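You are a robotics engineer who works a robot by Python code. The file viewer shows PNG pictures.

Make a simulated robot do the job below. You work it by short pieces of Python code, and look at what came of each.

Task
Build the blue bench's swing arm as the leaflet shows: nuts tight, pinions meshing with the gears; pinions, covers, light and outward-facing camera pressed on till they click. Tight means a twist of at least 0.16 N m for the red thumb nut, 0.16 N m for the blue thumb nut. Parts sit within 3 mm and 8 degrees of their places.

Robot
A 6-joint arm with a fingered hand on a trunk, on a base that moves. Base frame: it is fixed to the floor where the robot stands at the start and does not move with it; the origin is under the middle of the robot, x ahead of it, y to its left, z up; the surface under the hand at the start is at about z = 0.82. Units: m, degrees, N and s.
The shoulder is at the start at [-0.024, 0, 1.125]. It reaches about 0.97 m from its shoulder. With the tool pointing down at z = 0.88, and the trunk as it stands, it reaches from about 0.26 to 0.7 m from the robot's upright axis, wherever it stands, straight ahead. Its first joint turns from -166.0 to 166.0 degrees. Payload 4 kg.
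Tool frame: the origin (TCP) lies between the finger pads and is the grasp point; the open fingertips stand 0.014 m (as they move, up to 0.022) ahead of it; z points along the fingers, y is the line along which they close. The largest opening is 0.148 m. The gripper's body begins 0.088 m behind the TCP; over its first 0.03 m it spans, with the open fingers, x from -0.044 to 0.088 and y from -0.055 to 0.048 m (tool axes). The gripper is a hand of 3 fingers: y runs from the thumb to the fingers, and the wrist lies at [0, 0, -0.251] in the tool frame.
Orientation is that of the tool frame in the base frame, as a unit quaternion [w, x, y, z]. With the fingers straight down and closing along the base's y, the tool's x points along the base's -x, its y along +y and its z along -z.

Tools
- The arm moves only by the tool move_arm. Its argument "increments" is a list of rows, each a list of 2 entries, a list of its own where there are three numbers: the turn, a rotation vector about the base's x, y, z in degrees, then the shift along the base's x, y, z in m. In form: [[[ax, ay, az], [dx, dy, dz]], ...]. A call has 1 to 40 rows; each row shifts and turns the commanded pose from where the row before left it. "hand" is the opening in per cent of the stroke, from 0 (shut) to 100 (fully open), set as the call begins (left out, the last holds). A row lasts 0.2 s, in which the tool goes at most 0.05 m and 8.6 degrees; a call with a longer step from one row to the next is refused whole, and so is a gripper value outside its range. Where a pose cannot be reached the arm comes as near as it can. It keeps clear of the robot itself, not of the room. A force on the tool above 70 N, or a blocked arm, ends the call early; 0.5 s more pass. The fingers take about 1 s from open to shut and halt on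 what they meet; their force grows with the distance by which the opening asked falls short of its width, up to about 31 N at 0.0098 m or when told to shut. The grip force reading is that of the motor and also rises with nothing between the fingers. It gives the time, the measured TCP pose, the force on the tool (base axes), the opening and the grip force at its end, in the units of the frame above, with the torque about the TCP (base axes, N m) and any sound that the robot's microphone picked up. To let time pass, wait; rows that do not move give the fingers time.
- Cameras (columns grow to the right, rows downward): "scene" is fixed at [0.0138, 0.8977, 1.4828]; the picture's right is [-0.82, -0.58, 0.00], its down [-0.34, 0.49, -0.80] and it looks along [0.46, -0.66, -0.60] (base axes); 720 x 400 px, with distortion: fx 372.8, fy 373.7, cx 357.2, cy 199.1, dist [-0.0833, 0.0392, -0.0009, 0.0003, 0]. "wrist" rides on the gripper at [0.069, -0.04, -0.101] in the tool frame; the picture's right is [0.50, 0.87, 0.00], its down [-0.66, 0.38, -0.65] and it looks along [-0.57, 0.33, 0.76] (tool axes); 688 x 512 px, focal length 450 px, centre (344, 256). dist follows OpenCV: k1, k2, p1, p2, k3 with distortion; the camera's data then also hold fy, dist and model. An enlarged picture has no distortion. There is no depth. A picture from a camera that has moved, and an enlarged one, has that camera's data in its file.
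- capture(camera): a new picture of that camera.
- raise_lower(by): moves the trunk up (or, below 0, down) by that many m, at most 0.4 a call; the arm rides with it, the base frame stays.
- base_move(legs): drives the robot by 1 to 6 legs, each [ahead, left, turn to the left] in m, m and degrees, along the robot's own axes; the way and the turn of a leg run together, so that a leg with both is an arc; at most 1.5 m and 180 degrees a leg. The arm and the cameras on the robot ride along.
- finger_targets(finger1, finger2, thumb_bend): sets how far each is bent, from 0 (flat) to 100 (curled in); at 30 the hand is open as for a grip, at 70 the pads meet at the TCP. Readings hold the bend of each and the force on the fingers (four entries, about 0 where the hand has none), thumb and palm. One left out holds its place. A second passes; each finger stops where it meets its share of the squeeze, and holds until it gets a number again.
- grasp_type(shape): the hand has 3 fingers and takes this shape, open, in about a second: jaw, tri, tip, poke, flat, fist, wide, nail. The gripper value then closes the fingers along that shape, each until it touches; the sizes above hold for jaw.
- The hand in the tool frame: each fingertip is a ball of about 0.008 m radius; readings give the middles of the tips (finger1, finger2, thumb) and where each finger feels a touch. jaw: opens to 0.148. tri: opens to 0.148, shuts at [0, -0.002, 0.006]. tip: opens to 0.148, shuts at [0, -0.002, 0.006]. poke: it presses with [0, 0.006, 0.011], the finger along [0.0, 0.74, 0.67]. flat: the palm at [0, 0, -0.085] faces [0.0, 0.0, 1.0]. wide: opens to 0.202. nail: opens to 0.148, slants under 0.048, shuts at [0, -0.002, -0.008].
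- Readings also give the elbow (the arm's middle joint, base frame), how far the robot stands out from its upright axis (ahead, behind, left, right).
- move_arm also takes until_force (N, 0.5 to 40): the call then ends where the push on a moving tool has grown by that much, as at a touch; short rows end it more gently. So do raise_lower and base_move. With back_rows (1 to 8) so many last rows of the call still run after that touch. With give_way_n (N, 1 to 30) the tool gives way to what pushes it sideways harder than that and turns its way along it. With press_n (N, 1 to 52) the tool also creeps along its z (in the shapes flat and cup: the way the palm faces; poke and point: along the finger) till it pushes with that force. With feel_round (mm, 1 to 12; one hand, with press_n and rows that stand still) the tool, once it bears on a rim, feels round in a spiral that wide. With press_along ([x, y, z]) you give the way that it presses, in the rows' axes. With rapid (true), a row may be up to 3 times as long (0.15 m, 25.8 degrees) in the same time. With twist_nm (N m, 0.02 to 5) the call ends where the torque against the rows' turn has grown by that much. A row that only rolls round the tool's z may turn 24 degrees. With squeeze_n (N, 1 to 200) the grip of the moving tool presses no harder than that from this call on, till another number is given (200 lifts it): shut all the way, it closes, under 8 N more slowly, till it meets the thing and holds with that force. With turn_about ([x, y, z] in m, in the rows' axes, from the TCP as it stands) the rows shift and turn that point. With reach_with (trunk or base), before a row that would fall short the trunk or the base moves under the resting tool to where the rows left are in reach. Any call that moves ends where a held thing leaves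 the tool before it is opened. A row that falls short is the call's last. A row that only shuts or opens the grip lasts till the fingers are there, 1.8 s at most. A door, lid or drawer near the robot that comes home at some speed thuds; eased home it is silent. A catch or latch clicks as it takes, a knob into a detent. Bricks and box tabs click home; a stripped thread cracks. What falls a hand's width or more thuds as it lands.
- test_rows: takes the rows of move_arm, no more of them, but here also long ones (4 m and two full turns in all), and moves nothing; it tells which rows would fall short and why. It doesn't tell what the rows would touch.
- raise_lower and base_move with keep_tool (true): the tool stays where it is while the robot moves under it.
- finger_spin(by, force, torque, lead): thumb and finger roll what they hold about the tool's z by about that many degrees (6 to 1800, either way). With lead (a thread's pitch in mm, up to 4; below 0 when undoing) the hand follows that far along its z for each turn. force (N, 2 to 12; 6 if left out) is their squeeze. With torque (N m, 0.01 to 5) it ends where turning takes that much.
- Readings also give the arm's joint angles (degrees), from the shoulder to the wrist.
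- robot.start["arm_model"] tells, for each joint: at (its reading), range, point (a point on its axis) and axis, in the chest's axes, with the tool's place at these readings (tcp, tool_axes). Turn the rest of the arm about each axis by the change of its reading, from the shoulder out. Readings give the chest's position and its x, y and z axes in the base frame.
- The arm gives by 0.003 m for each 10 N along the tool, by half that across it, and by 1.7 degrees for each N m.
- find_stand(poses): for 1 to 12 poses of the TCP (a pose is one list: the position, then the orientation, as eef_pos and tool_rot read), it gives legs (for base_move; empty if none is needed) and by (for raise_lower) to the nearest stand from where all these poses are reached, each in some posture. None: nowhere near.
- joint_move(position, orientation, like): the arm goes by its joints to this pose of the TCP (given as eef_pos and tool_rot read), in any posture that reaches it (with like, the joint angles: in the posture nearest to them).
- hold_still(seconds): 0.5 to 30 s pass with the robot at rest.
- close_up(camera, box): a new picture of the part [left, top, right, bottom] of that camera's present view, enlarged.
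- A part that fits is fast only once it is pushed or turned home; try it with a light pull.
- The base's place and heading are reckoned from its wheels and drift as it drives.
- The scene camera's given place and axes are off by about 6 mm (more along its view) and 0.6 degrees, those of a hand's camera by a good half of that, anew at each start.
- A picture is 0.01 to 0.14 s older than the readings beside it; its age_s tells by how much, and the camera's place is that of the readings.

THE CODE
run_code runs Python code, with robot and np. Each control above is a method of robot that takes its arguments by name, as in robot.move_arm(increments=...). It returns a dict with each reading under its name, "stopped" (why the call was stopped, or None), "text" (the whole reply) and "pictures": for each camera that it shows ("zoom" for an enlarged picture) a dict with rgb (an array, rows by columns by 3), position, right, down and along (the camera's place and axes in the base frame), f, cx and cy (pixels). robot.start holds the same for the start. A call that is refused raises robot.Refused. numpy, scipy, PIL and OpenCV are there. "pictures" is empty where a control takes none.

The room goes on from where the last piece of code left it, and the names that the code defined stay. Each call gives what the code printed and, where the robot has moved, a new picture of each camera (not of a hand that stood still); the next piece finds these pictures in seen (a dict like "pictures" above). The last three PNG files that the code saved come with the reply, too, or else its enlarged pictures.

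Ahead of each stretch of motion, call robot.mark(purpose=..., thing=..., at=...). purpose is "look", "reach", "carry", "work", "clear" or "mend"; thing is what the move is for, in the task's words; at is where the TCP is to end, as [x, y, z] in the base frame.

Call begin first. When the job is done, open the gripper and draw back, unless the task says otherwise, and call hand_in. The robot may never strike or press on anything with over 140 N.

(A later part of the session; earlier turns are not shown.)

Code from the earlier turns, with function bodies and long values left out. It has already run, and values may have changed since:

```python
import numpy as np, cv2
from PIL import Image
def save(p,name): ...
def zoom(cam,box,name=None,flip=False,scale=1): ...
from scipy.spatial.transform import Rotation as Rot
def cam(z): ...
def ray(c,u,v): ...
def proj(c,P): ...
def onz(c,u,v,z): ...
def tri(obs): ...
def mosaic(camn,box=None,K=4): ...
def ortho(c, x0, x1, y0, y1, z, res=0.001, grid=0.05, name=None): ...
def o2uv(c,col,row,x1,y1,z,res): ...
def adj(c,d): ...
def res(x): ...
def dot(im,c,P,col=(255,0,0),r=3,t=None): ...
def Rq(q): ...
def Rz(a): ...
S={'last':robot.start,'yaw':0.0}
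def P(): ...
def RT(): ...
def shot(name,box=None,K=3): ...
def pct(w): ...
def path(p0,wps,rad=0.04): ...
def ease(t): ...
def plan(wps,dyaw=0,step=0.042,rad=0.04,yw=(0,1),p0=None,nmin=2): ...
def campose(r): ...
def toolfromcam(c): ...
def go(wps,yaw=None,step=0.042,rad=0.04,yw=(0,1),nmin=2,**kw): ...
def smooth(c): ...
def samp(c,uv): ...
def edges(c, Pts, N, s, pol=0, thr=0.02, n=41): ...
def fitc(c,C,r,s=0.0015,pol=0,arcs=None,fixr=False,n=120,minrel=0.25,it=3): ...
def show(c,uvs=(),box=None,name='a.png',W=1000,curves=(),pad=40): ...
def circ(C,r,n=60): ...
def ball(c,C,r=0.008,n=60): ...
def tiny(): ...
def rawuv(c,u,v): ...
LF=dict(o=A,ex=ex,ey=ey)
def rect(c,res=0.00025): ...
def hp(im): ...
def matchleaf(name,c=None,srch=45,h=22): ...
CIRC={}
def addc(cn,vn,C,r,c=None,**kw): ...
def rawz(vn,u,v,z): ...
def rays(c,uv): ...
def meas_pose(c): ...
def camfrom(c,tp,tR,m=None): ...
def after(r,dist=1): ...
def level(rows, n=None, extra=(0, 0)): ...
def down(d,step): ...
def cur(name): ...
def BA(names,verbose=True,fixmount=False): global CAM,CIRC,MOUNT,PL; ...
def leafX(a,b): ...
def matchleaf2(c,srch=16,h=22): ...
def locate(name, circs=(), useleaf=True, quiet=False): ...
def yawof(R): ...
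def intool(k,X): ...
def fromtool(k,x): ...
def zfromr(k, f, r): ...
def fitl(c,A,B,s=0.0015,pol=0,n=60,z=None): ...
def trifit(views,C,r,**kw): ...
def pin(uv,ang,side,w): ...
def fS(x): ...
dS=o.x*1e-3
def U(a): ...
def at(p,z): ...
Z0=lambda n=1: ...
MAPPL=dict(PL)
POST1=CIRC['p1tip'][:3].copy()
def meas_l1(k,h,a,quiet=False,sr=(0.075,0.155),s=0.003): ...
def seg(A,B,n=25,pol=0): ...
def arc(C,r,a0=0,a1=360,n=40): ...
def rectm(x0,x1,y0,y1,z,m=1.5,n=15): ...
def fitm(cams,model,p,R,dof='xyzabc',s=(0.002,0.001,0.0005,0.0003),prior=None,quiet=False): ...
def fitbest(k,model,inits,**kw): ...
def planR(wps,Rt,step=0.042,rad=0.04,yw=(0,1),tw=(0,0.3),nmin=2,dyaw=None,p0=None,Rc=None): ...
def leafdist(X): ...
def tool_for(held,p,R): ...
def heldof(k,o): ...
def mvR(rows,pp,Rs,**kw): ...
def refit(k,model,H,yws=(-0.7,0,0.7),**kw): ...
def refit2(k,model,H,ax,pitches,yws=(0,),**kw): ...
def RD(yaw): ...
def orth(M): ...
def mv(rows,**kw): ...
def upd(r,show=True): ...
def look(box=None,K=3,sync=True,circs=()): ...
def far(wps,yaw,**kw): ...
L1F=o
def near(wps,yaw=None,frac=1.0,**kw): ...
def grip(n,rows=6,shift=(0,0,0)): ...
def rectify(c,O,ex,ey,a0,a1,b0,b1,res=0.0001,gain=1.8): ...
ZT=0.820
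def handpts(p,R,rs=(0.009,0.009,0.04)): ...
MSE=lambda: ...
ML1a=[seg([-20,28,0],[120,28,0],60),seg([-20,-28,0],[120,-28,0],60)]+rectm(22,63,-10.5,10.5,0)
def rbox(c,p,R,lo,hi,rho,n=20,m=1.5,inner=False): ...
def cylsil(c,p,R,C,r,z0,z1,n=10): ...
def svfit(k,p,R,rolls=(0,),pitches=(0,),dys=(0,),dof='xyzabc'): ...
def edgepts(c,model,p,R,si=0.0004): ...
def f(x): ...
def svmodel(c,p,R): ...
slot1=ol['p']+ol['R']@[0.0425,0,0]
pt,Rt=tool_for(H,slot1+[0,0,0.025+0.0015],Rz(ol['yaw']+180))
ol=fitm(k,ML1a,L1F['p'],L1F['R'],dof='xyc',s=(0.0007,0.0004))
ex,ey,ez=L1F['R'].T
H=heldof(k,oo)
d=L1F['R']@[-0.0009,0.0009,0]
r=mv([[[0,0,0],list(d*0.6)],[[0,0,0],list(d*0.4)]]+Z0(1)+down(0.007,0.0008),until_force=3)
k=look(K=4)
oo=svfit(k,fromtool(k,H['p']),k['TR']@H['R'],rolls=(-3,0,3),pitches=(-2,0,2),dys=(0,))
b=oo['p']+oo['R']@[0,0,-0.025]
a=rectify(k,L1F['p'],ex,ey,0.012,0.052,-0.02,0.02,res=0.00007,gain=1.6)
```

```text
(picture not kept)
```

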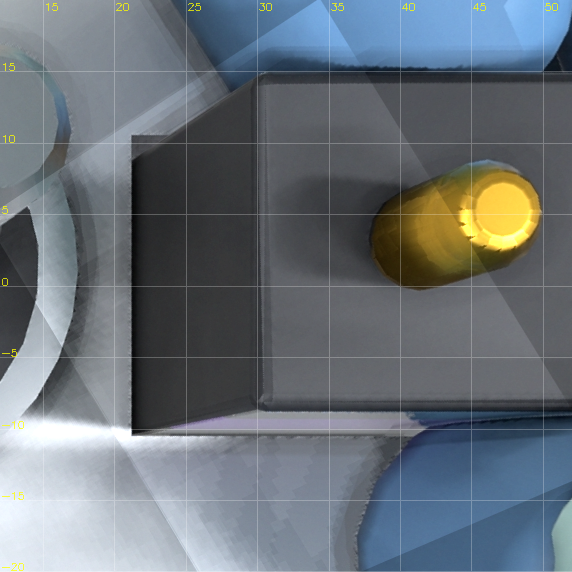

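```python
robot.mark(purpose='clear',thing='servo in the first link',at=[0.484,0.197,0.96])
r=far([at(S['tc'],0.96)],-83,pre=2,hand=pct(0.046),step=0.025,tw=(0.4,1))
k=look(K=4)
sv1=svfit(k,slot1+[0,0,0.019],Rz(97.2),rolls=(0,),dys=(-0.5,0.5));print(L1F['R'].T@(sv1['p']-L1F['p'])*1e3)
n_=MAPPL['n'];ex_=np.cross([0,0,1.],n_);ex_/=np.linalg.norm(ex_);ex_*=-np.sign(ex_[1]);ey_=np.cross(n_,ex_);O_=LF['o']-n_*((LF['o']-MAPPL['o'])@n_);print(n_,ex_,ey_,O_)
def rect2(c,O,ex,ey,a0,a1,b0,b1,res,g):
    a=np.arange(a0,a1,res);b=np.arange(b1,b0,-res);B,A=np.meshgrid(b,a,indexing='ij')
    uv=proj(c,O+A[...,None]*ex+B[...,None]*ey).astype(np.float32)-0.5
    im=cv2.remap(np.ascontiguousarray(c['rgb']),uv[...,0],uv[...,1],cv2.INTER_LINEAR);ov=im.copy()
    for t in np.arange(np.ceil(a0/g)*g,a1,g): q=int(round((t-a0)/res));cv2.line(ov,(q,0),(q,im.shape[0]),(255,0,0),1);cv2.putText(im,'%.0f'%(t*1e3),(q+1,10),0,0.35,(255,255,0),1)
    for t in np.arange(np.ceil(b0/g)*g,b1,g): q=int(round((b1-t)/res));cv2.line(ov,(0,q),(im.shape[1],q),(255,0,0),1);cv2.putText(im,'%.0f'%(t*1e3),(1,q-1),0,0.35,(255,255,0),1)
    return cv2.addWeighted(ov,0.25,im,0.75,0)
SL=adj(mosaic('scene',[230,75,400,250],4),dS)
Image.fromarray(np.hstack([rect2(CAM['w0'],O_,ex_,ey_,-0.03,0.46,-0.03,0.36,0.0008,0.05),rect2(SL,O_,ex_,ey_,-0.03,0.46,-0.03,0.36,0.0008,0.05)])).save('a.png')
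zoom('scene',[195,170,320,270],'b.png',False,1.5);
```

```text
t 108.2 F [0.0, 0.6, -0.8] M [0.01, 0.0, 0.0] op 0.0462 g 0.1 ff [0.0, 0.0, 0.0, 0.0] q [1, 10, 127, 0, 36, -8] []
  aim [0.4839 0.197  0.96  ] -83.02 | meas [0.4832 0.1972 0.9609] d mm [-0.7  0.2  0.9] yaw -82.73 tilt [0.05 0.04]
locate w34 leaf 81 shift [-0.02 -0.13 -0.07] [-0.04 -0.03 -0.  ] rms 0.27 TCP [0.48323 0.19702 0.96078] tilt [0.08 0.01] yaw -82.73
  actual-command mm [-0.7  0.1  0.8]
fit p [0.47214 0.19676 0.9066 ] yaw 96.97 zaxis deg [-0.54  1.52] inl 104 / 200 rms 0.039 sd [0.09 0.12 0.27 3.71 3.37 3.28]
[42.96282838  0.05029294 15.54216687]
[-0.85929284 -0.10484099  0.50062379] [ 0.12111036 -0.99263905  0.        ] [0.49693872 0.06063073 0.86566496] [0.52778374 0.41157215 0.82610197]
at 108 s; pictures: scene, wrist, t.png, a.png, b.png
```

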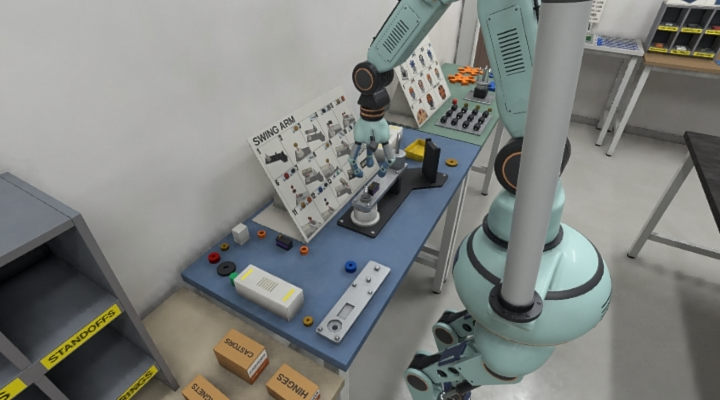

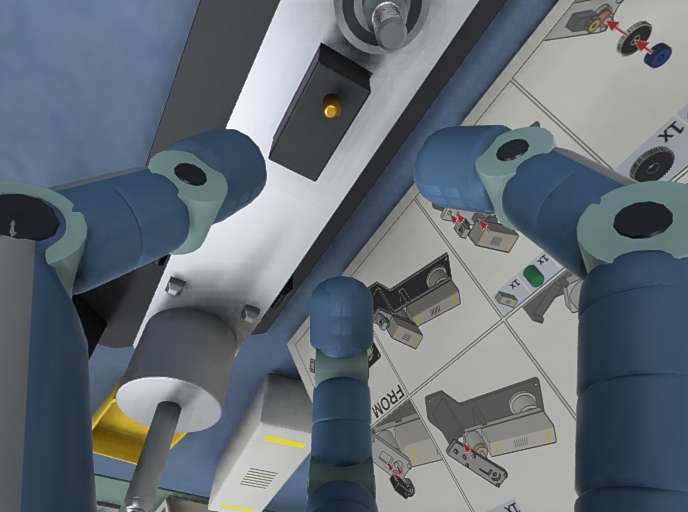

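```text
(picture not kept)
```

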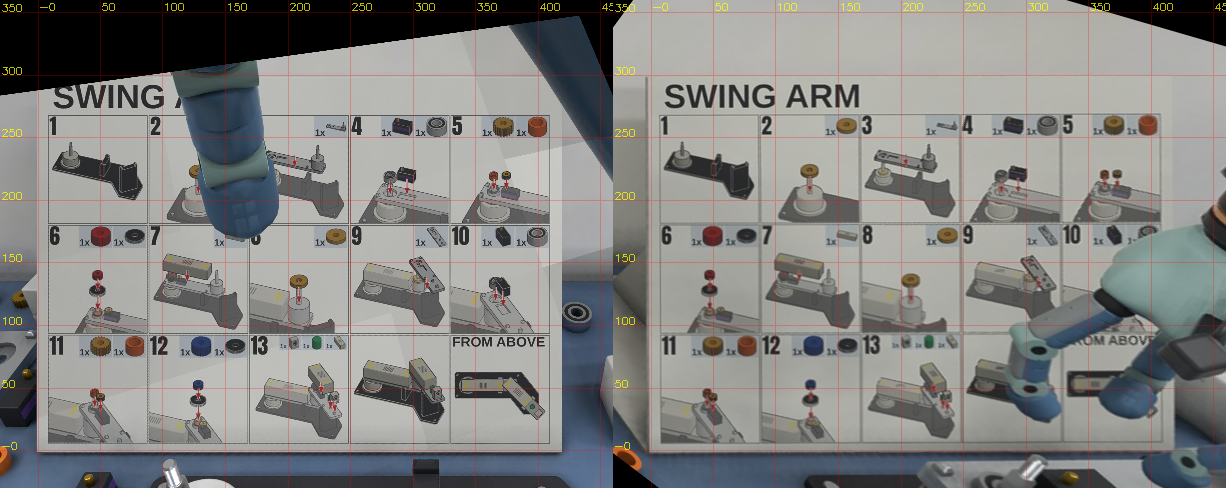

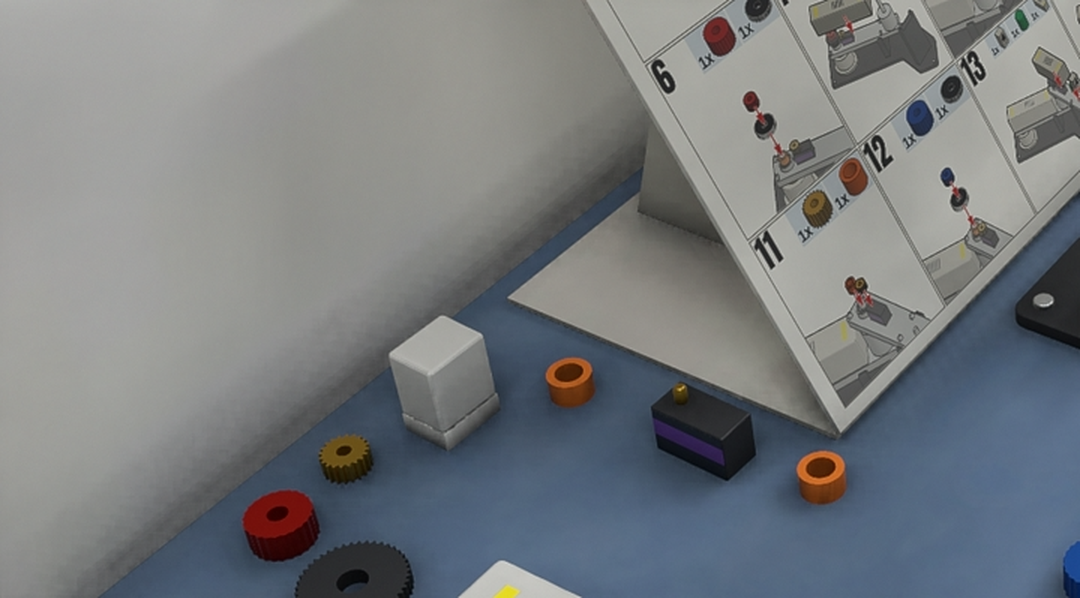

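```python
def svtop(c,p,R): return [m for m in svmodel(c,p,R) if m[0][:,2].min()>-0.016]
sv1=fitm(k,svtop(k,slot1+[0,0,0.019],Rz(97.2)),slot1+[0,0,0.0185],Rz(97.2),dof='xyzc',s=(0.0015,0.001,0.0005));print(L1F['R'].T@(sv1['p']-L1F['p'])*1e3)
SC=adj(mosaic('scene',[170,195,330,330],6),dS)
a=ortho(SC,0.5,0.76,0.40,0.66,ZT+0.012,0.0004,grid=0.02);b=ortho(CAM['w13'],0.5,0.76,0.40,0.66,ZT+0.012,0.0004,grid=0.02)
Image.fromarray(np.hstack([a,b])).save('a.png')
zoom('scene',[0,150,260,400],'b.png',False,1.3);
```

```text
fit p [0.47151 0.19759 0.90876] yaw 97.24 zaxis deg [0. 0.] inl 87 / 120 rms 0.053 sd [0.08 0.17 0.32 2.6 ]
[42.06636334 -0.46442014 17.70105244]
at 108 s; pictures: a.png, b.png
```

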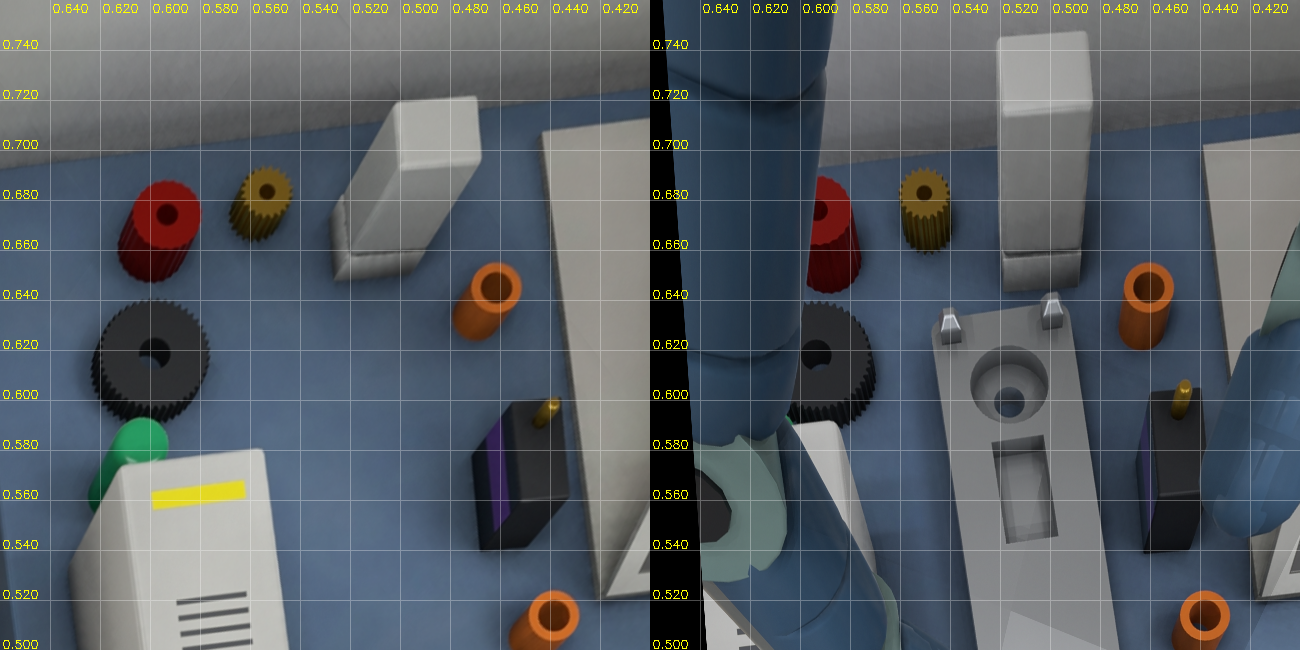

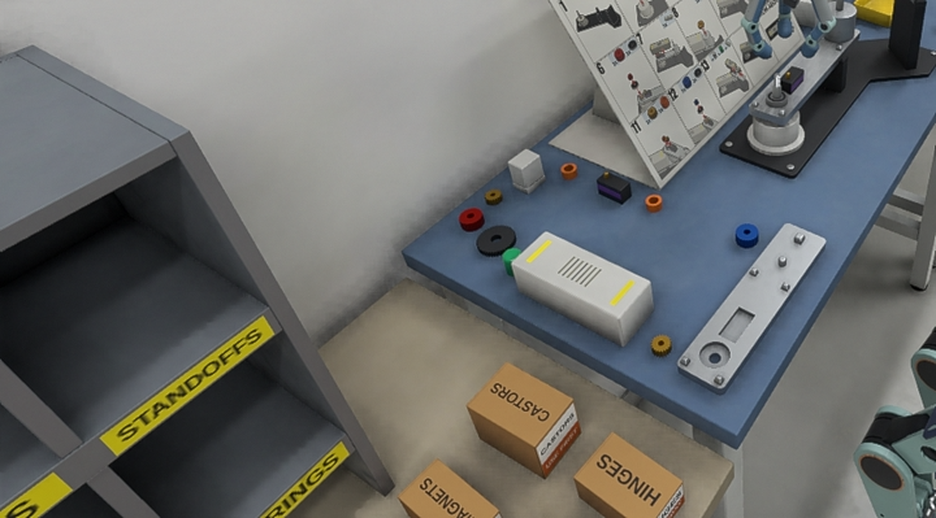

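```python
e1=fitl(CAM['w13'],[0.7235,0.53,ZT],[0.719,0.57,ZT],s=0.003);e2=fitl(CAM['w0'],[0.787,-0.03,ZT],[0.796,-0.10,ZT],s=0.012);print(e1['A'],e1['ang'],e2['A'],e2['B'],e2['ang'])
BE=e1['A'];wu=U(96.95);wn=U(6.95);print((e2['A']-BE)@wn)
SW=adj(cam(robot.close_up(camera='scene',box=[60,60,300,300])['pictures']['zoom']),dS)
def wallim(c,d,res=0.001):
    a=np.arange(0.30,-0.10,-res);b=np.arange(1.10,0.80,-res);B,A=np.meshgrid(b,a,indexing='ij')
    X=BE+d*wn+A[...,None]*wu;X[...,2]=B;uv=proj(c,X).astype(np.float32)-0.5
    g=cv2.GaussianBlur(np.asarray(c['rgb'],np.float32).mean(2),(0,0),max(0.5,c['f']*res/0.45*0.7))
    return cv2.remap(g,uv[...,0],uv[...,1],cv2.INTER_LINEAR)
ims=[]
for c in (SW,CAM['w2'],CAM['w0'],CAM['w13']):
    g=np.log(wallim(c,0.02)+5);g=cv2.GaussianBlur(g,(0,0),1.5)-cv2.GaussianBlur(g,(0,0),25);ims.append(np.clip(128+g*4000,0,255).astype(np.uint8))
Image.fromarray(np.vstack([np.hstack(ims[:2]),np.hstack(ims[2:])])).save('a.png')
```

```text
[0.72098925 0.52971748 0.82      ] 96.85266749587429 [ 0.78949748 -0.02967893  0.82      ] [ 0.79797156 -0.09974661  0.82      ] -83.10405897790729
0.00031611833447252113
at 108 s; pictures: a.png
```

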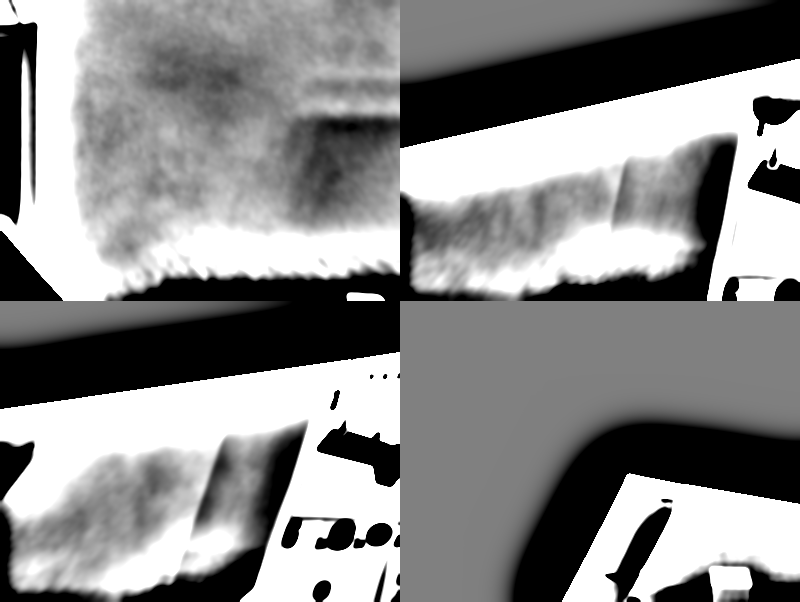

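```python
OBS={}
def obox(n,c,size,R): OBS[n]=('b',np.array(c,float),np.array(size,float)/2,np.array(R,float))
def ocyl(n,c,r,z0,z1): OBS[n]=('c',np.array(c[:2],float),r,z0,z1)
obox('leaflet',O_+0.2095*ex_+0.1485*ey_-0.002*n_,[0.419,0.302,0.004],np.c_[ex_,ey_,n_])
obox('sheet',at(O_+0.2095*ex_+0.092*wn,ZT+0.001),[0.186,0.419,0.003],Rz(6.95))
obox('wall',at(BE+0.11*wn,1.0),[0.2,3,2],Rz(6.95))
ocyl('pinB',[0.6825,0.5515],0.011,ZT,ZT+0.011);ocyl('red',[0.673,0.593],0.0137,ZT,ZT+0.014);ocyl('gearA',[0.6235,0.5965],0.022,ZT,ZT+0.008)
ocyl('spB',[0.6445,0.461],0.01,ZT,ZT+0.012);ocyl('spA',CIRC['spAo'],0.01,ZT,ZT+0.012);ocyl('light',[0.567,0.606],0.0095,ZT,ZT+0.028)
ocyl('pinA',[0.364,0.592],0.011,ZT,ZT+0.011);ocyl('blue',CIRC['bluei'],0.0137,ZT,ZT+0.014)
obox('cambox',[0.674,0.507,ZT+0.021],[0.027,0.032,0.042],Rz(5));obox('svB',[0.5685,0.4535,ZT+0.0125],[0.04,0.02,0.025],Rz(3));ocyl('svBshaft',[0.579,0.454],0.003,ZT,ZT+0.033)
obox('cover2',[0.473,0.593,ZT+0.0255],[0.147,0.055,0.051],Rz(6.8));obox('link2',[0.32,0.485,ZT+0.009],[0.23,0.056,0.018],Rz(94.5))
ocyl('bearB',[0.724,-0.023],0.015,ZT,ZT+0.0136);ocyl('gearB',[0.738,-0.089],0.022,ZT,ZT+0.008);obox('cover1',[0.627,-0.142,ZT+0.0255],[0.2,0.055,0.051],Rz(-78))
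def sdf(o,X):
    if o[0]=='b':
        q=np.abs((X-o[1])@o[3])-o[2];return np.linalg.norm(np.maximum(q,0),axis=-1)+np.minimum(q.max(-1),0)
    q=np.stack([np.linalg.norm(X[...,:2]-o[1],axis=-1)-o[2],np.abs(X[...,2]-(o[3]+o[4])/2)-(o[4]-o[3])/2],-1)
    return np.linalg.norm(np.maximum(q,0),axis=-1)+np.minimum(q.max(-1),0)
def handlocal(rs):
    out=[];lab=[]
    for j,(rt,a) in enumerate(zip(rs,(30,150,-90))):
        e=U(a);xs=[0.008,0.0255,0.0347,0.082]
        dip=np.interp(rt,xs,[0.026,0.0425,0.0495,0.078] if j<2 else [0.021,0.0353,0.044,0.078]);zd=np.interp(rt,xs,[-0.009,-0.0104,-0.0114,-0.0156] if j<2 else [-0.013,-0.0157,-0.016,-0.016]);pip=np.interp(rt,xs,[0.045,0.054,0.0587,0.070])
        J=np.array([[rt,0.006,0.009],[dip,zd,0.0103],[pip,-0.042,0.011],[0.038,-0.092,0.011]])
        for i in range(3):
            for t in np.linspace(0,1,4,endpoint=False): q=J[i]*(1-t)+J[i+1]*t;out.append(np.r_[e*q[0]+[0,0,q[1]],q[2]]);lab.append('f%d'%j)
    for z_,rr in[(-0.10,0.047),(-0.118,0.046),(-0.136,0.040)]:
        for a in range(0,360,20): out.append(np.r_[U(a)*(rr-0.012)+[0,0,z_],0.012]);lab.append('body')
    for z_ in np.arange(-0.15,-0.225,-0.012): out.append([0,0,z_,0.033]);lab.append('neck')
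    out.append([0,0,-0.251,0.046]);lab.append('wrist')
    out.append([0.073,-0.042,-0.104,0.021]);out.append([0.055,-0.032,-0.115,0.014]);lab+=['cam','cam']
    return np.array(out),lab
def clear(p,R,rs,skip=(),HL=None):
    Hh,lab=handlocal(rs) if HL is None else HL;X=np.array(p)+Hh[:,:3]@R.T;best=(9,'','')
    for n,o in OBS.items():
        if n in skip: continue
        d=sdf(o,X)-Hh[:,3];i=np.argmin(d)
        if d[i]<best[0]:best=(round(float(d[i]),4),n,lab[i])
    return best
def azim(p): return np.degrees(np.arctan2(p[1]-0.201,p[0]-0.1))
def search(name,c,zc,rs,tilts=(0,),off=(0,0),yaws=None,skip=(),top=6):
    HL=handlocal(rs);res=[];a=azim(c)
    for yw in (np.arange(np.ceil((a-250)/5)*5,a+75,5) if yaws is None else yaws):
        for tl in tilts:
            for td in (range(0,360,30) if tl else [0]):
                R=Rot.from_rotvec(np.radians(tl)*U(td+90)).as_matrix()@RD(yw);p=at(c,zc)-R@[off[0],off[1],0.006]
                res.append((clear(p,R,rs,(name,)+tuple(skip),HL),yw,tl,td))
    for tl in tilts:
        rr=sorted([x for x in res if x[2]==tl],key=lambda x:-x[0][0]);print(name,'tilt',tl,[(x[0],int(x[1]),x[3]) for x in rr[:top]])
search('spA',CIRC['spAo'],ZT+0.0105,[0.022]*3,(0,4))
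search('spB',[0.6445,0.461],ZT+0.0105,[0.022]*3,(0,4,8),skip=('svB','svBshaft'))
search('svB',[0.5685,0.4535],ZT+0.018,[0.01,0.01,0.039],(0,4,8),off=(0,-0.017),yaws=[3,-177],skip=('svBshaft','spA'))
search('pinB',[0.6825,0.5515],ZT+0.0100,[0.023]*3,(0,4),skip=('red','gearA'))
search('red',[0.673,0.593],ZT+0.0105,[0.026]*3,(0,4),skip=('gearA',))
search('bearB',[0.724,-0.023],ZT+0.0115,[0.027]*3,(0,4,8),skip=('cover1',))
search('gearB',[0.738,-0.089],ZT+0.0095,[0.034]*3,(0,4),skip=('cover1','bearB'))
```

```text
spA tilt 0 [((0.001, 'svB', 'f2'), 80, 0), ((0.0005, 'svB', 'f0'), -160, 0), ((0.0005, 'svB', 'f1'), -40, 0), ((-0.0, 'svB', 'f1'), 20, 0), ((-0.001, 'leaflet', 'f2'), 25, 0), ((-0.0012, 'leaflet', 'f1'), -100, 0)]
spA tilt 4 [((0.0021, 'svB', 'f2'), 80, 180), ((0.0015, 'svB', 'f2'), 80, 150), ((0.0012, 'leaflet', 'f0'), -165, 60), ((0.0012, 'leaflet', 'f1'), -45, 60), ((0.0012, 'leaflet', 'f2'), 75, 60), ((0.0011, 'leaflet', 'f0'), -165, 90)]
spB tilt 0 [((-0.0028, 'leaflet', 'wrist'), -175, 0), ((-0.0028, 'leaflet', 'wrist'), -170, 0), ((-0.0028, 'leaflet', 'wrist'), -165, 0), ((-0.0028, 'leaflet', 'wrist'), -160, 0), ((-0.0028, 'leaflet', 'wrist'), -155, 0), ((-0.0028, 'leaflet', 'wrist'), -150, 0)]
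spB tilt 4 [((0.0116, 'leaflet', 'wrist'), -50, 90), ((0.0116, 'leaflet', 'wrist'), -45, 90), ((0.0116, 'leaflet', 'wrist'), -40, 90), ((0.0116, 'leaflet', 'wrist'), -35, 90), ((0.0116, 'leaflet', 'wrist'), 70, 90), ((0.0116, 'leaflet', 'wrist'), 75, 90)]
spB tilt 8 [((0.0148, 'cambox', 'f0'), -45, 60), ((0.0148, 'sheet', 'f2'), -45, 90), ((0.0148, 'cambox', 'f1'), 75, 60), ((0.0148, 'sheet', 'f0'), 75, 90), ((0.0142, 'sheet', 'f2'), -45, 120), ((0.0139, 'sheet', 'f2'), -40, 60)]
svB tilt 0 [((-0.0115, 'leaflet', 'f2'), 3, 0), ((-0.0132, 'leaflet', 'body'), -177, 0)]
svB tilt 4 [((-0.0059, 'leaflet', 'body'), -177, 180), ((-0.0066, 'leaflet', 'body'), -177, 150), ((-0.0081, 'leaflet', 'f2'), 3, 60), ((-0.0083, 'leaflet', 'body'), -177, 120), ((-0.0091, 'leaflet', 'body'), -177, 90), ((-0.0092, 'leaflet', 'f2'), 3, 90)]
svB tilt 8 [((-0.0007, 'leaflet', 'f1'), -177, 120), ((-0.0029, 'leaflet', 'body'), -177, 90), ((-0.0054, 'leaflet', 'f0'), -177, 150), ((-0.0068, 'leaflet', 'f2'), 3, 60), ((-0.0068, 'leaflet', 'f0'), -177, 210), ((-0.007, 'leaflet', 'f2'), 3, 30)]
pinB tilt 0 [((-0.0011, 'wall', 'body'), -85, 0), ((-0.0011, 'wall', 'body'), 35, 0), ((-0.0012, 'wall', 'body'), -80, 0), ((-0.0012, 'wall', 'body'), 40, 0), ((-0.0014, 'wall', 'body'), -95, 0), ((-0.0014, 'wall', 'body'), -90, 0)]
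pinB tilt 4 [((0.0058, 'cambox', 'f1'), -80, 180), ((0.0057, 'wall', 'body'), -80, 210), ((0.0055, 'wall', 'f1'), -75, 180), ((0.0055, 'wall', 'f2'), 45, 180), ((0.0053, 'cambox', 'f2'), 40, 180), ((0.0053, 'cambox', 'f2'), 40, 210)]
red tilt 0 [((0.003, 'wall', 'body'), -75, 0), ((0.003, 'wall', 'body'), 45, 0), ((0.0023, 'pinB', 'f2'), 40, 0), ((0.0019, 'wall', 'f1'), -70, 0), ((0.0019, 'wall', 'f2'), 50, 0), ((0.0012, 'pinB', 'f1'), -80, 0)]
red tilt 4 [((0.0054, 'wall', 'f1'), -70, 180), ((0.0054, 'wall', 'f2'), 50, 180), ((0.0051, 'wall', 'f1'), -70, 210), ((0.0051, 'wall', 'f2'), 50, 210), ((0.0049, 'pinB', 'f2'), 45, 120), ((0.0048, 'pinB', 'f2'), 45, 150)]
bearB tilt 0 [((-0.0089, 'leaflet', 'wrist'), -265, 0), ((-0.0089, 'leaflet', 'wrist'), -260, 0), ((-0.0089, 'leaflet', 'wrist'), -255, 0), ((-0.0089, 'leaflet', 'wrist'), -250, 0), ((-0.0089, 'leaflet', 'wrist'), -160, 0), ((-0.0089, 'leaflet', 'wrist'), -155, 0)]
bearB tilt 4 [((0.0088, 'leaflet', 'wrist'), -135, 270), ((0.0088, 'leaflet', 'wrist'), -15, 270), ((0.0088, 'leaflet', 'wrist'), -10, 270), ((0.0088, 'leaflet', 'wrist'), -5, 270), ((0.0088, 'leaflet', 'wrist'), 0, 270), ((0.0088, 'leaflet', 'wrist'), 25, 270)]
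bearB tilt 8 [((0.0101, 'sheet', 'f0'), -10, 240), ((0.0101, 'sheet', 'f1'), 30, 210), ((0.0098, 'gearB', 'f2'), -10, 270), ((0.0098, 'sheet', 'f0'), -5, 210), ((0.0098, 'gearB', 'f2'), 30, 240), ((0.0097, 'gearB', 'f2'), 25, 210)]
gearB tilt 0 [((0.0213, 'wall', 'body'), -85, 0), ((0.0213, 'wall', 'body'), 35, 0), ((0.0212, 'wall', 'body'), -80, 0), ((0.0212, 'wall', 'body'), 40, 0), ((0.021, 'wall', 'body'), -90, 0), ((0.021, 'wall', 'body'), -75, 0)]
gearB tilt 4 [((0.0287, 'wall', 'body'), 35, 180), ((0.0286, 'wall', 'f2'), 40, 180), ((0.0282, 'wall', 'body'), 35, 210), ((0.0281, 'wall', 'body'), 40, 210), ((0.0273, 'wall', 'body'), 35, 150), ((0.0272, 'wall', 'body'), 40, 150)]
at 108 s; pictures: none, as the robot has not moved
```

```python
a1=L1F['yaw'];POST2=L1F['p']+L1F['R']@[0.2,0,0.1091]
obox('link1',L1F['p']+L1F['R']@[0.099,0,-0.006],[0.258,0.056,0.012],Rz(a1));ocyl('hub1',POST1,0.038,ZT,0.879);ocyl('post1',POST1,0.006,0.87,0.9346)
ocyl('hub2',POST2,0.026,0.89,0.935);ocyl('post2',POST2,0.006,0.93,1.0005);obox('sv1',at(sv1['p'],0.897),[0.04,0.02,0.025],Rz(a1))
obox('tall',[0.408,-0.075,0.89],[0.02,0.075,0.14],Rz(-128))
def checkpath(pp,Rs,rs,skip=(),R_=None):
    HL=handlocal(rs);R_=S['tR'] if R_ is None else R_;out=[]
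    for i in range(len(pp)-1):
        for t in (0.33,0.66,1.0): out.append((clear(pp[i]*(1-t)+pp[i+1]*t,orth(Rs[i]*(1-t)+Rs[i+1]*t)@R_,rs,skip,HL),i+1))
    b=min(out,key=lambda x:x[0][0]);print('  path clearance',b,'of',len(pp)-1,'rows; end',out[-1][0]);return b[0][0]
def far(wps,yaw,**kw):
    kk={x:kw.pop(x) for x in ('step','rad','yw','tw','nmin') if x in kw};pre=kw.pop('pre',0);post=kw.pop('post',[]);Rt=kw.pop('Rt',None)
    rs=kw.pop('rs',None);skip=kw.pop('skip',());need=kw.pop('need',0.006);test=kw.pop('test',False)
    rows,pp,Rs=planR(wps,RD(yaw) if Rt is None else Rt,dyaw=yaw-S['cyaw'],Rc=S['tR'],p0=S['tc'],**kk)
    if rs is not None:
        c_=checkpath(pp,Rs,rs if np.ndim(rs) else [rs]*3,skip)
        if c_<need and not test: raise Exception('path too close')
    t=robot.test_rows(increments=rows)['text']
    if test: print(len(rows),t);return pp,Rs
    if 'every row' not in t: raise Exception(t)
    S['cmd']=S['tc'].copy()
    return mv(Z0(pre)+rows+post,**kw)
SPA=CIRC['spAo'][:3];gp=SPA+0.0012*U(170)
robot.mark(purpose='reach',thing='spacer for the base post',at=list(at(gp,0.8365)))
r=far([[0.485,0.36,0.965],at(gp,0.94),at(gp,0.868)],-42,rad=0.05,hand=pct(0.028),rs=0.03,skip=('spA',),need=0.004)
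k=look()
f=fitc(k,SPA,0.010,s=0.0015);g=fitc(k,f['C'],0.0062,s=0.001);print(f['C'],f['r'],g['r'],intool(k,f['C']),r['fingertips'])
```

```text
path clearance ((0.0005, 'leaflet', 'f1'), 10) of 10 rows; end (0.0005, 'leaflet', 'f1')
Traceback (most recent call last):
  File "code77", line 25, in <module>
    r=far([[0.485,0.36,0.965],at(gp,0.94),at(gp,0.868)],-42,rad=0.05,hand=pct(0.028),rs=0.03,skip=('spA',),need=0.004)
  File "code77", line 17, in far
    if c_<need and not test: raise Exception('path too close')
                             ^^^^^^^^^^^^^^^^^^^^^^^^^^^^^^^^^
Exception: path too close
at 108 s; pictures: none, as the robot has not moved
```

```python
HL=handlocal([0.0215]*3)
for yw in (-44,-41,-38,-35,80,-160,20):
    for off in (0.001,0.002):
        gp=SPA+off*U(170)
        print(yw,off,[clear(at(gp+U(120)*dy,z),RD(yw),None,('spA',),HL)[:2] for z,dy in((0.8365,0),(0.845,0),(0.855,0.0),(0.868,0.0),(0.868,0.006),(0.9,0.01))])
```

```text
-44 0.001 [(-0.0011, 'leaflet'), (-0.0013, 'leaflet'), (-0.0009, 'leaflet'), (0.0026, 'leaflet'), (0.0081, 'leaflet'), (0.0231, 'leaflet')]
-44 0.002 [(-0.001, 'leaflet'), (-0.0011, 'leaflet'), (-0.0003, 'leaflet'), (0.0034, 'leaflet'), (0.0089, 'leaflet'), (0.0239, 'leaflet')]
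-41 0.001 [(0.001, 'svB'), (0.0012, 'leaflet'), (0.0014, 'leaflet'), (0.0041, 'leaflet'), (0.0098, 'leaflet'), (0.0241, 'leaflet')]
-41 0.002 [(0.001, 'svB'), (0.0015, 'leaflet'), (0.0019, 'leaflet'), (0.0048, 'leaflet'), (0.0105, 'leaflet'), (0.0249, 'leaflet')]
-38 0.001 [(-0.0008, 'svB'), (0.0008, 'svB'), (0.0039, 'leaflet'), (0.0059, 'leaflet'), (0.0117, 'leaflet'), (0.0252, 'leaflet')]
-38 0.002 [(-0.0008, 'svB'), (0.001, 'svB'), (0.0043, 'leaflet'), (0.0066, 'leaflet'), (0.0124, 'leaflet'), (0.026, 'leaflet')]
-35 0.001 [(-0.0026, 'svB'), (-0.0005, 'svB'), (0.005, 'svB'), (0.0081, 'leaflet'), (0.0139, 'leaflet'), (0.0266, 'leaflet')]
-35 0.002 [(-0.0026, 'svB'), (-0.0004, 'svB'), (0.0056, 'svB'), (0.0087, 'leaflet'), (0.0145, 'leaflet'), (0.0273, 'leaflet')]
80 0.001 [(0.0016, 'svB'), (0.0021, 'leaflet'), (0.0022, 'leaflet'), (0.0046, 'leaflet'), (0.0104, 'leaflet'), (0.0248, 'leaflet')]
80 0.002 [(0.002, 'svB'), (0.0024, 'leaflet'), (0.0027, 'leaflet'), (0.0053, 'leaflet'), (0.0111, 'leaflet'), (0.0256, 'leaflet')]
-160 0.001 [(0.0004, 'svB'), (0.0017, 'svB'), (0.0022, 'leaflet'), (0.0046, 'leaflet'), (0.0104, 'leaflet'), (0.0244, 'leaflet')]
-160 0.002 [(0.0004, 'svB'), (0.002, 'svB'), (0.0027, 'leaflet'), (0.0053, 'leaflet'), (0.0111, 'leaflet'), (0.0252, 'leaflet')]
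20 0.001 [(0.001, 'svB'), (0.0041, 'svB'), (0.0093, 'leaflet'), (0.0155, 'leaflet'), (0.0194, 'leaflet'), (0.0368, 'leaflet')]
20 0.002 [(0.0019, 'svB'), (0.005, 'svB'), (0.0102, 'leaflet'), (0.0163, 'leaflet'), (0.0203, 'leaflet'), (0.0377, 'leaflet')]
at 108 s; pictures: none, as the robot has not moved
```

```python
best=sorted([(clear(at(SPA+0.002*U(d),0.8368),RD(yw),None,('spA',),HL),yw,d) for yw in range(12,30,2) for d in range(120,260,20)],key=lambda x:-x[0][0]);print(best[:4])
_,ysp,d=best[0];gp=SPA+0.002*U(d)
robot.mark(purpose='reach',thing='spacer for the base post',at=list(at(gp,0.8368)))
r=far([[0.48,0.36,0.965],at(gp-[0.008,0,0],0.93),at(gp,0.866)],ysp,rad=0.05,hand=pct(0.027),rs=0.022,skip=('spA',),need=0.006,yw=(0,0.85))
k=look()
f=fitc(k,SPA,0.010,s=0.0015);g=fitc(k,f['C'],0.0062,s=0.001);print(f['C'],f['r'],g['r'],intool(k,f['C']),r['fingertips'])
```

```text
[((0.0021, 'svB', 'f1'), 20, 140), ((0.002, 'svB', 'f1'), 20, 160), ((0.002, 'leaflet', 'f2'), 22, 140), ((0.002, 'leaflet', 'f2'), 22, 160)]
  path clearance ((0.0121, 'post1', 'f2'), 5) of 20 rows; end (0.015, 'leaflet', 'f2')
t 112.5 F [0.1, 0.0, 0.3] M [-0.01, 0.03, 0.0] op 0.0254 g 0.0 ff [0.0, 0.1, 0.0, 0.1] q [-30, 33, 109, -7, 32, -74] []
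  aim [0.5128 0.4394 0.866 ] 20.19 | meas [0.5132 0.4401 0.8651] d mm [ 0.3  0.7 -0.9] yaw 19.89 tilt [-0.23 -0.18]
locate w35 leaf 0 shift [0. 0. 0.] [0. 0. 0.] rms 0.00 TCP [0.51316 0.44006 0.86507] tilt [-0.23 -0.18] yaw 19.89
  actual-command mm [ 0.3  0.7 -0.9]
[0.51471548 0.43710537 0.83147018] 0.009987094231310892 0.0063201740106246925 [-0.00061617 -0.00325553  0.03360695] [[0.0174, 0.01, 0.006], [-0.0188, 0.0095, 0.006], [0.0003, -0.0206, 0.0063]]
at 113 s; pictures: scene, wrist, t.png
```

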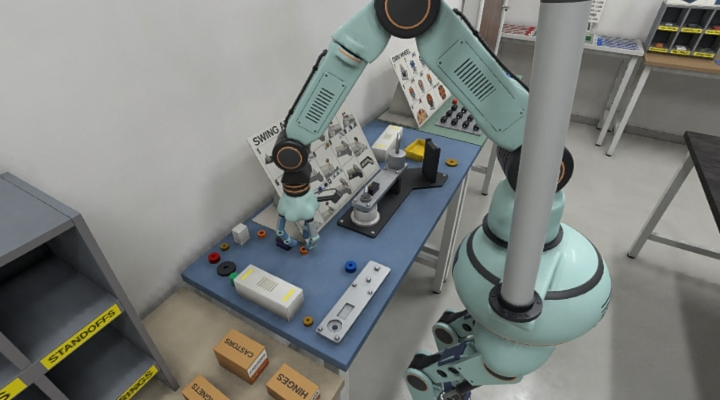

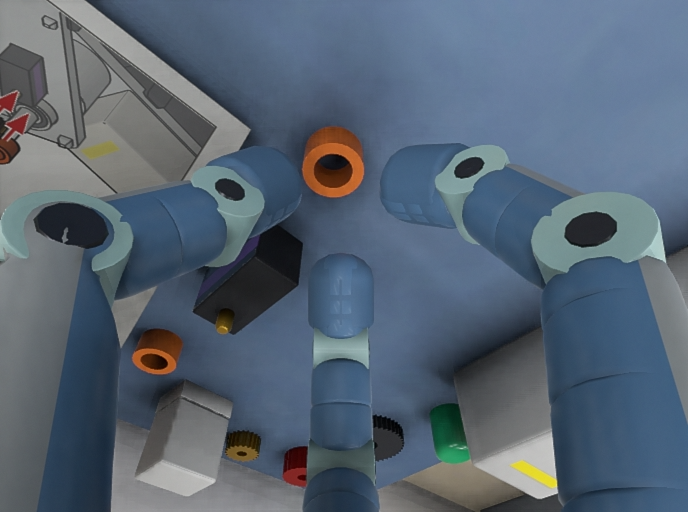

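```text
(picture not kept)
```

```python
def ring(k,C,r,s=0.002):
    f=fitc(k,C,r,s=s);X=zfromr(k,f,r);print('  ring at',f['C'].round(5),'r %.2f'%(f['r']*1e3),'n',f['n'],'| by size',X.round(5),'| in tool',(intool(k,f['C'])*1e3).round(2),(intool(k,X)*1e3).round(2));return f['C'],X
p=f['C']+k['TR']@[0,0.0008,0]
r=near([at(p,0.855),at(p,0.8405)],step=0.005,rad=0.004,post=down(0.004,0.0013),until_force=2.5)
k=look(box=[115,85,573,426])
C,X=ring(k,SPA,0.01006)
e=intool(k,C)
if np.hypot(*e[:2])<0.003 and 0.003<e[2]<0.0062: r=grip(10,4)
```

```text
t 115.0 F [-0.4, -0.1, 0.2] M [0.01, 0.02, 0.01] op 0.0254 g 0.1 ff [0.1, 0.0, 0.0, 0.1] q [-29, 36, 109, -8, 28, -74] []
  aim [0.5144 0.4379 0.8365] 19.89 | meas [0.5132 0.4372 0.8369] d mm [-1.2 -0.6  0.4] yaw 19.95 tilt [-0.25 -0.18]
locate w36 leaf 0 shift [0. 0. 0.] [0. 0. 0.] rms 0.00 TCP [0.51321 0.43722 0.83691] tilt [-0.25 -0.18] yaw 19.95
  actual-command mm [-1.  -0.2 -0.2]
  ring at [0.5142  0.43782 0.83147] r 10.05 n 117 | by size [0.51426 0.43789 0.83135] | in tool [-1.16  0.23  5.43] [-1.24  0.27  5.55]
t 116.6 F [0.6, 0.1, -0.6] M [-0.02, 0.0, 0.01] op 0.0163 g 9.9 ff [9.0, 7.9, 8.1, 0.1] q [-29, 36, 109, -8, 28, -74] ['mean force: [-0.1, 0.07, 0.24]']
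  aim [0.5132 0.4372 0.8369] 19.95 | meas [0.5132 0.4373 0.8371] d mm [0.  0.1 0.2] yaw 19.94 tilt [-0.24 -0.18]
  tips [[0.0127, 0.0083, 0.0056], [-0.0127, 0.0072, 0.0051], [0.0002, -0.015, 0.0055]] [[0.0078, 0.0057, 0.0064], [-0.0081, 0.0056, 0.005], [0.0008, -0.0088, 0.0049]]
at 117 s; pictures: scene, wrist, t.png
```

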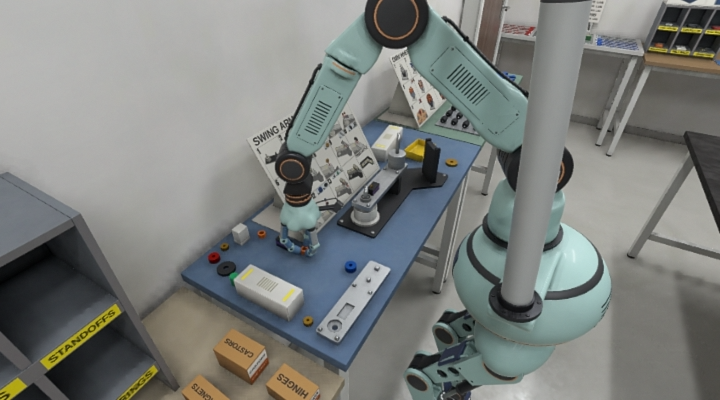

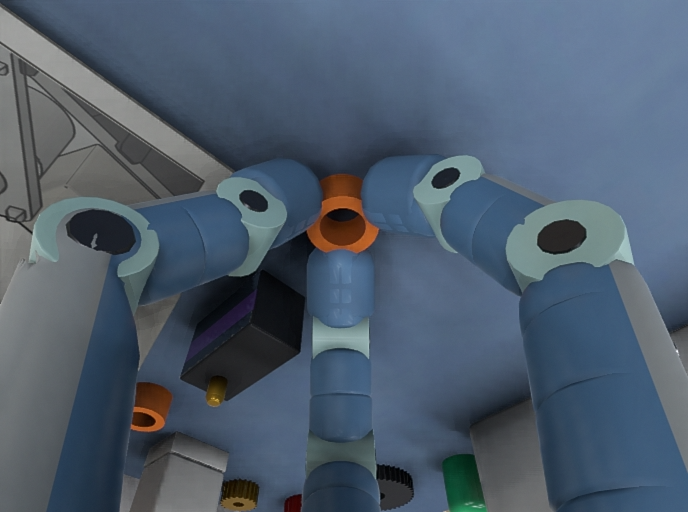

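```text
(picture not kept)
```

```python
OBS.pop('spA')
robot.mark(purpose='carry',thing='spacer onto the base post',at=list(at(POST1,0.917)))
p=S['tc']
r=far([at(p,0.86),at(p+[-0.015,0,0],0.975),at(POST1,0.975),at(POST1,0.957)],-53,rad=0.05,step=0.033,yw=(0.25,0.95),rs=0.016,need=0.002,skip=('post1',))
k=look()
MSP=[arc([0,0,0],10.05,n=60),arc([0,0,0],6.3,n=60)]
o=fitm(k,MSP,fromtool(k,[0,0,0.0054]),np.eye(3),dof='xyzab',s=(0.001,0.0007,0.0004,0.0003));print(((o['p']-POST1)*1e3).round(2),intool(k,o['p']))
C,X=ring(k,fromtool(k,[0,0,0.0054]),0.0063,0.001)
```

```text
path clearance ((0.0025, 'svB', 'f1'), 1) of 17 rows; end (0.035, 'sv1', 'f2')
t 120.3 F [0.0, 0.0, 0.1] M [-0.02, 0.01, -0.02] op 0.0159 g 10.1 ff [9.8, 7.9, 8.0, 0.0] q [-6, 9, 130, -2, 34, -30] []
  aim [0.4667 0.2395 0.957 ] -53.01 | meas [0.4671 0.2402 0.9575] d mm [0.3 0.6 0.5] yaw -52.86 tilt [ 0.29 -0.05]
locate w37 leaf 112 shift [ 0.33  0.04 -0.51] [ 0.07  0.04 -0.04] rms 0.27 TCP [0.4674  0.24022 0.95702] tilt [0.25 0.03] yaw -52.90
  actual-command mm [0.7 0.7 0. ]
fit p [0.46678 0.24086 0.95331] yaw 0.01 zaxis deg [-0.24  1.27] inl 97 / 120 rms 0.065 sd [ 0.5   0.22  0.72 16.57 18.22]
[ 0.04  1.31 18.74] [ 0.00089196 -0.00012851  0.00371124]
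  ring at [0.46796 0.24034 0.95162] r 6.49 n 113 | by size [0.46594 0.2412  0.95452] | in tool [-0.23  0.5   5.4 ] [ 1.67 -0.58  2.5 ]
at 120 s; pictures: scene, wrist, t.png
```

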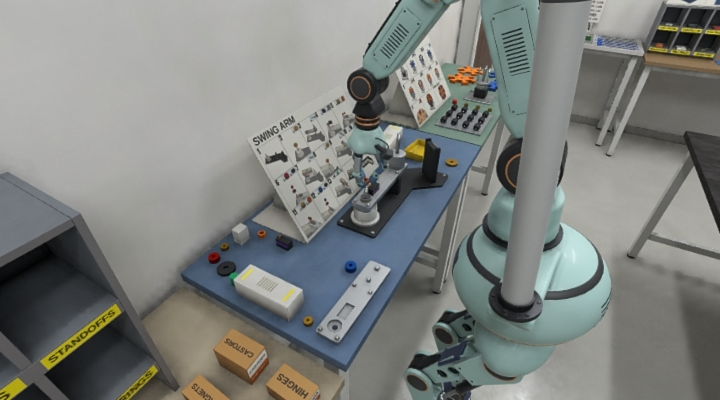

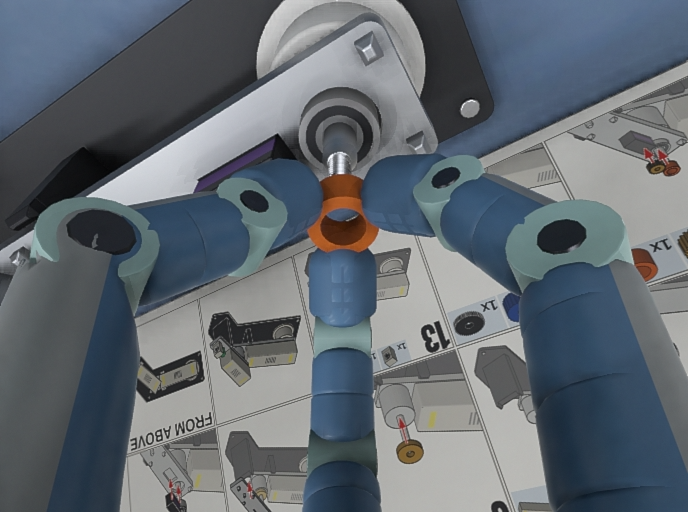

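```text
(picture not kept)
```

```python
p=S['cmd']+[-0.0007,-0.001,0]
r=near([at(p,0.950),at(p,0.920)],step=0.005,rad=0.003,post=down(0.007,0.001),until_force=4)
k=look()
C,X=ring(k,fromtool(k,[0,0,0.005]),0.01005,0.001);print(r.get('touch'))
```

```text
t 124.2 F [0.2, 0.1, 2.8] M [0.01, 0.01, -0.02] op 0.0159 g 10.1 ff [10.8, 8.7, 8.6, 0.0] q [-6, 15, 131, -2, 26, -29] []
  aim [0.4667 0.2392 0.913 ] -52.9 | meas [0.4669 0.2388 0.9137] d mm [ 0.2 -0.4  0.7] yaw -52.87 tilt [ 0.36 -0.02]
locate w38 leaf 63 shift [0.57 0.45 0.39] [0.03 0.01 0.01] rms 0.28 TCP [0.46748 0.23926 0.91407] tilt [0.35 0.02] yaw -52.87
  actual-command mm [1.2 0.5 1.1]
  ring at [0.46799 0.23917 0.90907] r 10.11 n 66 | by size [0.46755 0.23935 0.90968] | in tool [-0.36  0.32  5.  ] [0.04 0.09 4.39]
[[0.0073, 0.0052, 0.0063], [-0.008, 0.0068, 0.005], [0.0005, -0.0088, 0.0055]]
at 124 s; pictures: scene, wrist, t.png
```

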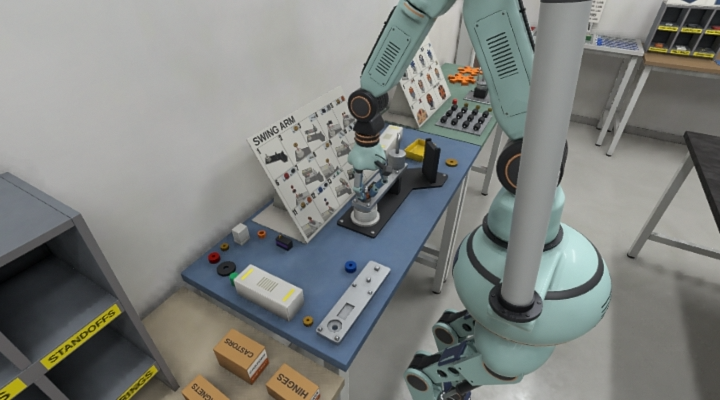

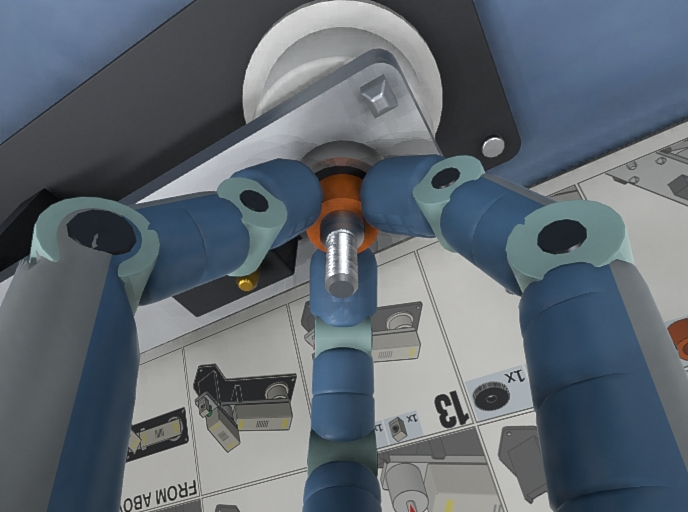

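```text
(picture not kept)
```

```python
robot.mark(purpose='clear',thing='spacer on the base post',at=list(at(POST1,0.957)))
r=near([at(S['cmd'],0.957)],pre=2,hand=pct(0.028),step=0.025)
k=look()
C,X=ring(k,at(POST1,0.9097),0.01005,0.001)
sv1=fitm(k,svtop(k,sv1['p'],sv1['R']),sv1['p'],sv1['R'],dof='xyzc',s=(0.0007,0.0005));print(sv1['res'])
c=adj(cam(zoom('scene',[285,300,335,340])),dS)
f=fitc(c,[0.364,0.592,ZT+0.011],0.003,s=0.003);print(f['C'],f['r']);PINA=f['C']
search('pinA',PINA,ZT+0.0095,[0.024]*3,(0,),top=12)
```

```text
t 126.1 F [0.3, 0.2, 1.3] M [0.0, -0.02, -0.02] op 0.0294 g 0.0 ff [0.0, 0.0, 0.0, 0.0] q [-6, 9, 130, -2, 33, -29] []
  aim [0.4675 0.2393 0.957 ] -52.87 | meas [0.4656 0.2387 0.956 ] d mm [-1.9 -0.6 -1. ] yaw -52.85 tilt [ 0.33 -0.01]
locate w39 leaf 119 shift [ 0.49  1.27 -0.06] [ 0.02  0.02 -0.01] rms 0.27 TCP [0.46611 0.23993 0.95593] tilt [0.32 0.  ] yaw -52.86
  actual-command mm [-0.5  1.  -0.3]
  ring at [0.46721 0.23933 0.9097 ] r 10.02 n 94 | by size [0.46739 0.23925 0.90934] | in tool [-0.99  0.31 46.23] [-1.16  0.41 46.59]
fit p [0.46841 0.20048 0.9151 ] yaw 98.56 zaxis deg [0. 0.] inl 8 / 120 rms 0.072 sd [0.36 0.44 0.65 6.49]
{0: (2, 0.26), 1: (0, -0.5), 2: (0, None), 3: (2, -0.12), 4: (0, None), 5: (1, -0.12), 6: (3, -0.16)}
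[0.3640214  0.58785129 0.831     ] 0.003212763745533466
pinA tilt 0 [((-0.0095, 'link2', 'f2'), -110, 0), ((-0.01, 'link2', 'f1'), 125, 0), ((-0.0104, 'link2', 'f2'), -105, 0), ((-0.0106, 'cover2', 'f0'), -115, 0), ((-0.0106, 'cover2', 'f1'), 5, 0), ((-0.0109, 'link2', 'f2'), -70, 0), ((-0.011, 'link2', 'f2'), -100, 0), ((-0.011, 'cover2', 'f2'), 60, 0), ((-0.0111, 'link2', 'f0'), 10, 0), ((-0.0111, 'link2', 'f1'), 130, 0), ((-0.0114, 'link2', 'f2'), -75, 0), ((-0.0115, 'link2', 'f2'), -95, 0)]
at 126 s; pictures: scene, wrist, t.png
```

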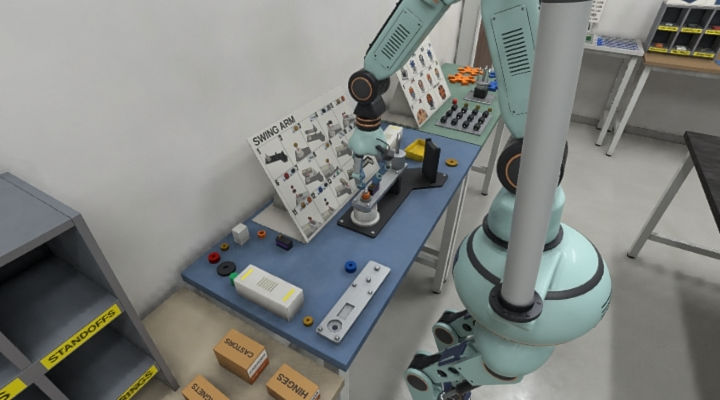

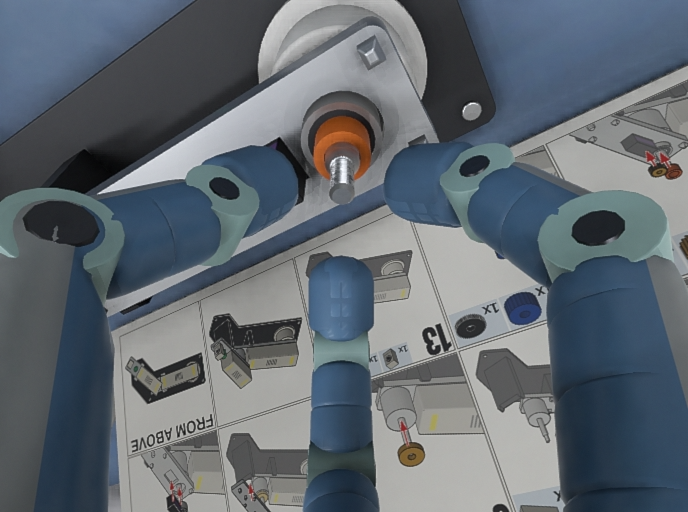

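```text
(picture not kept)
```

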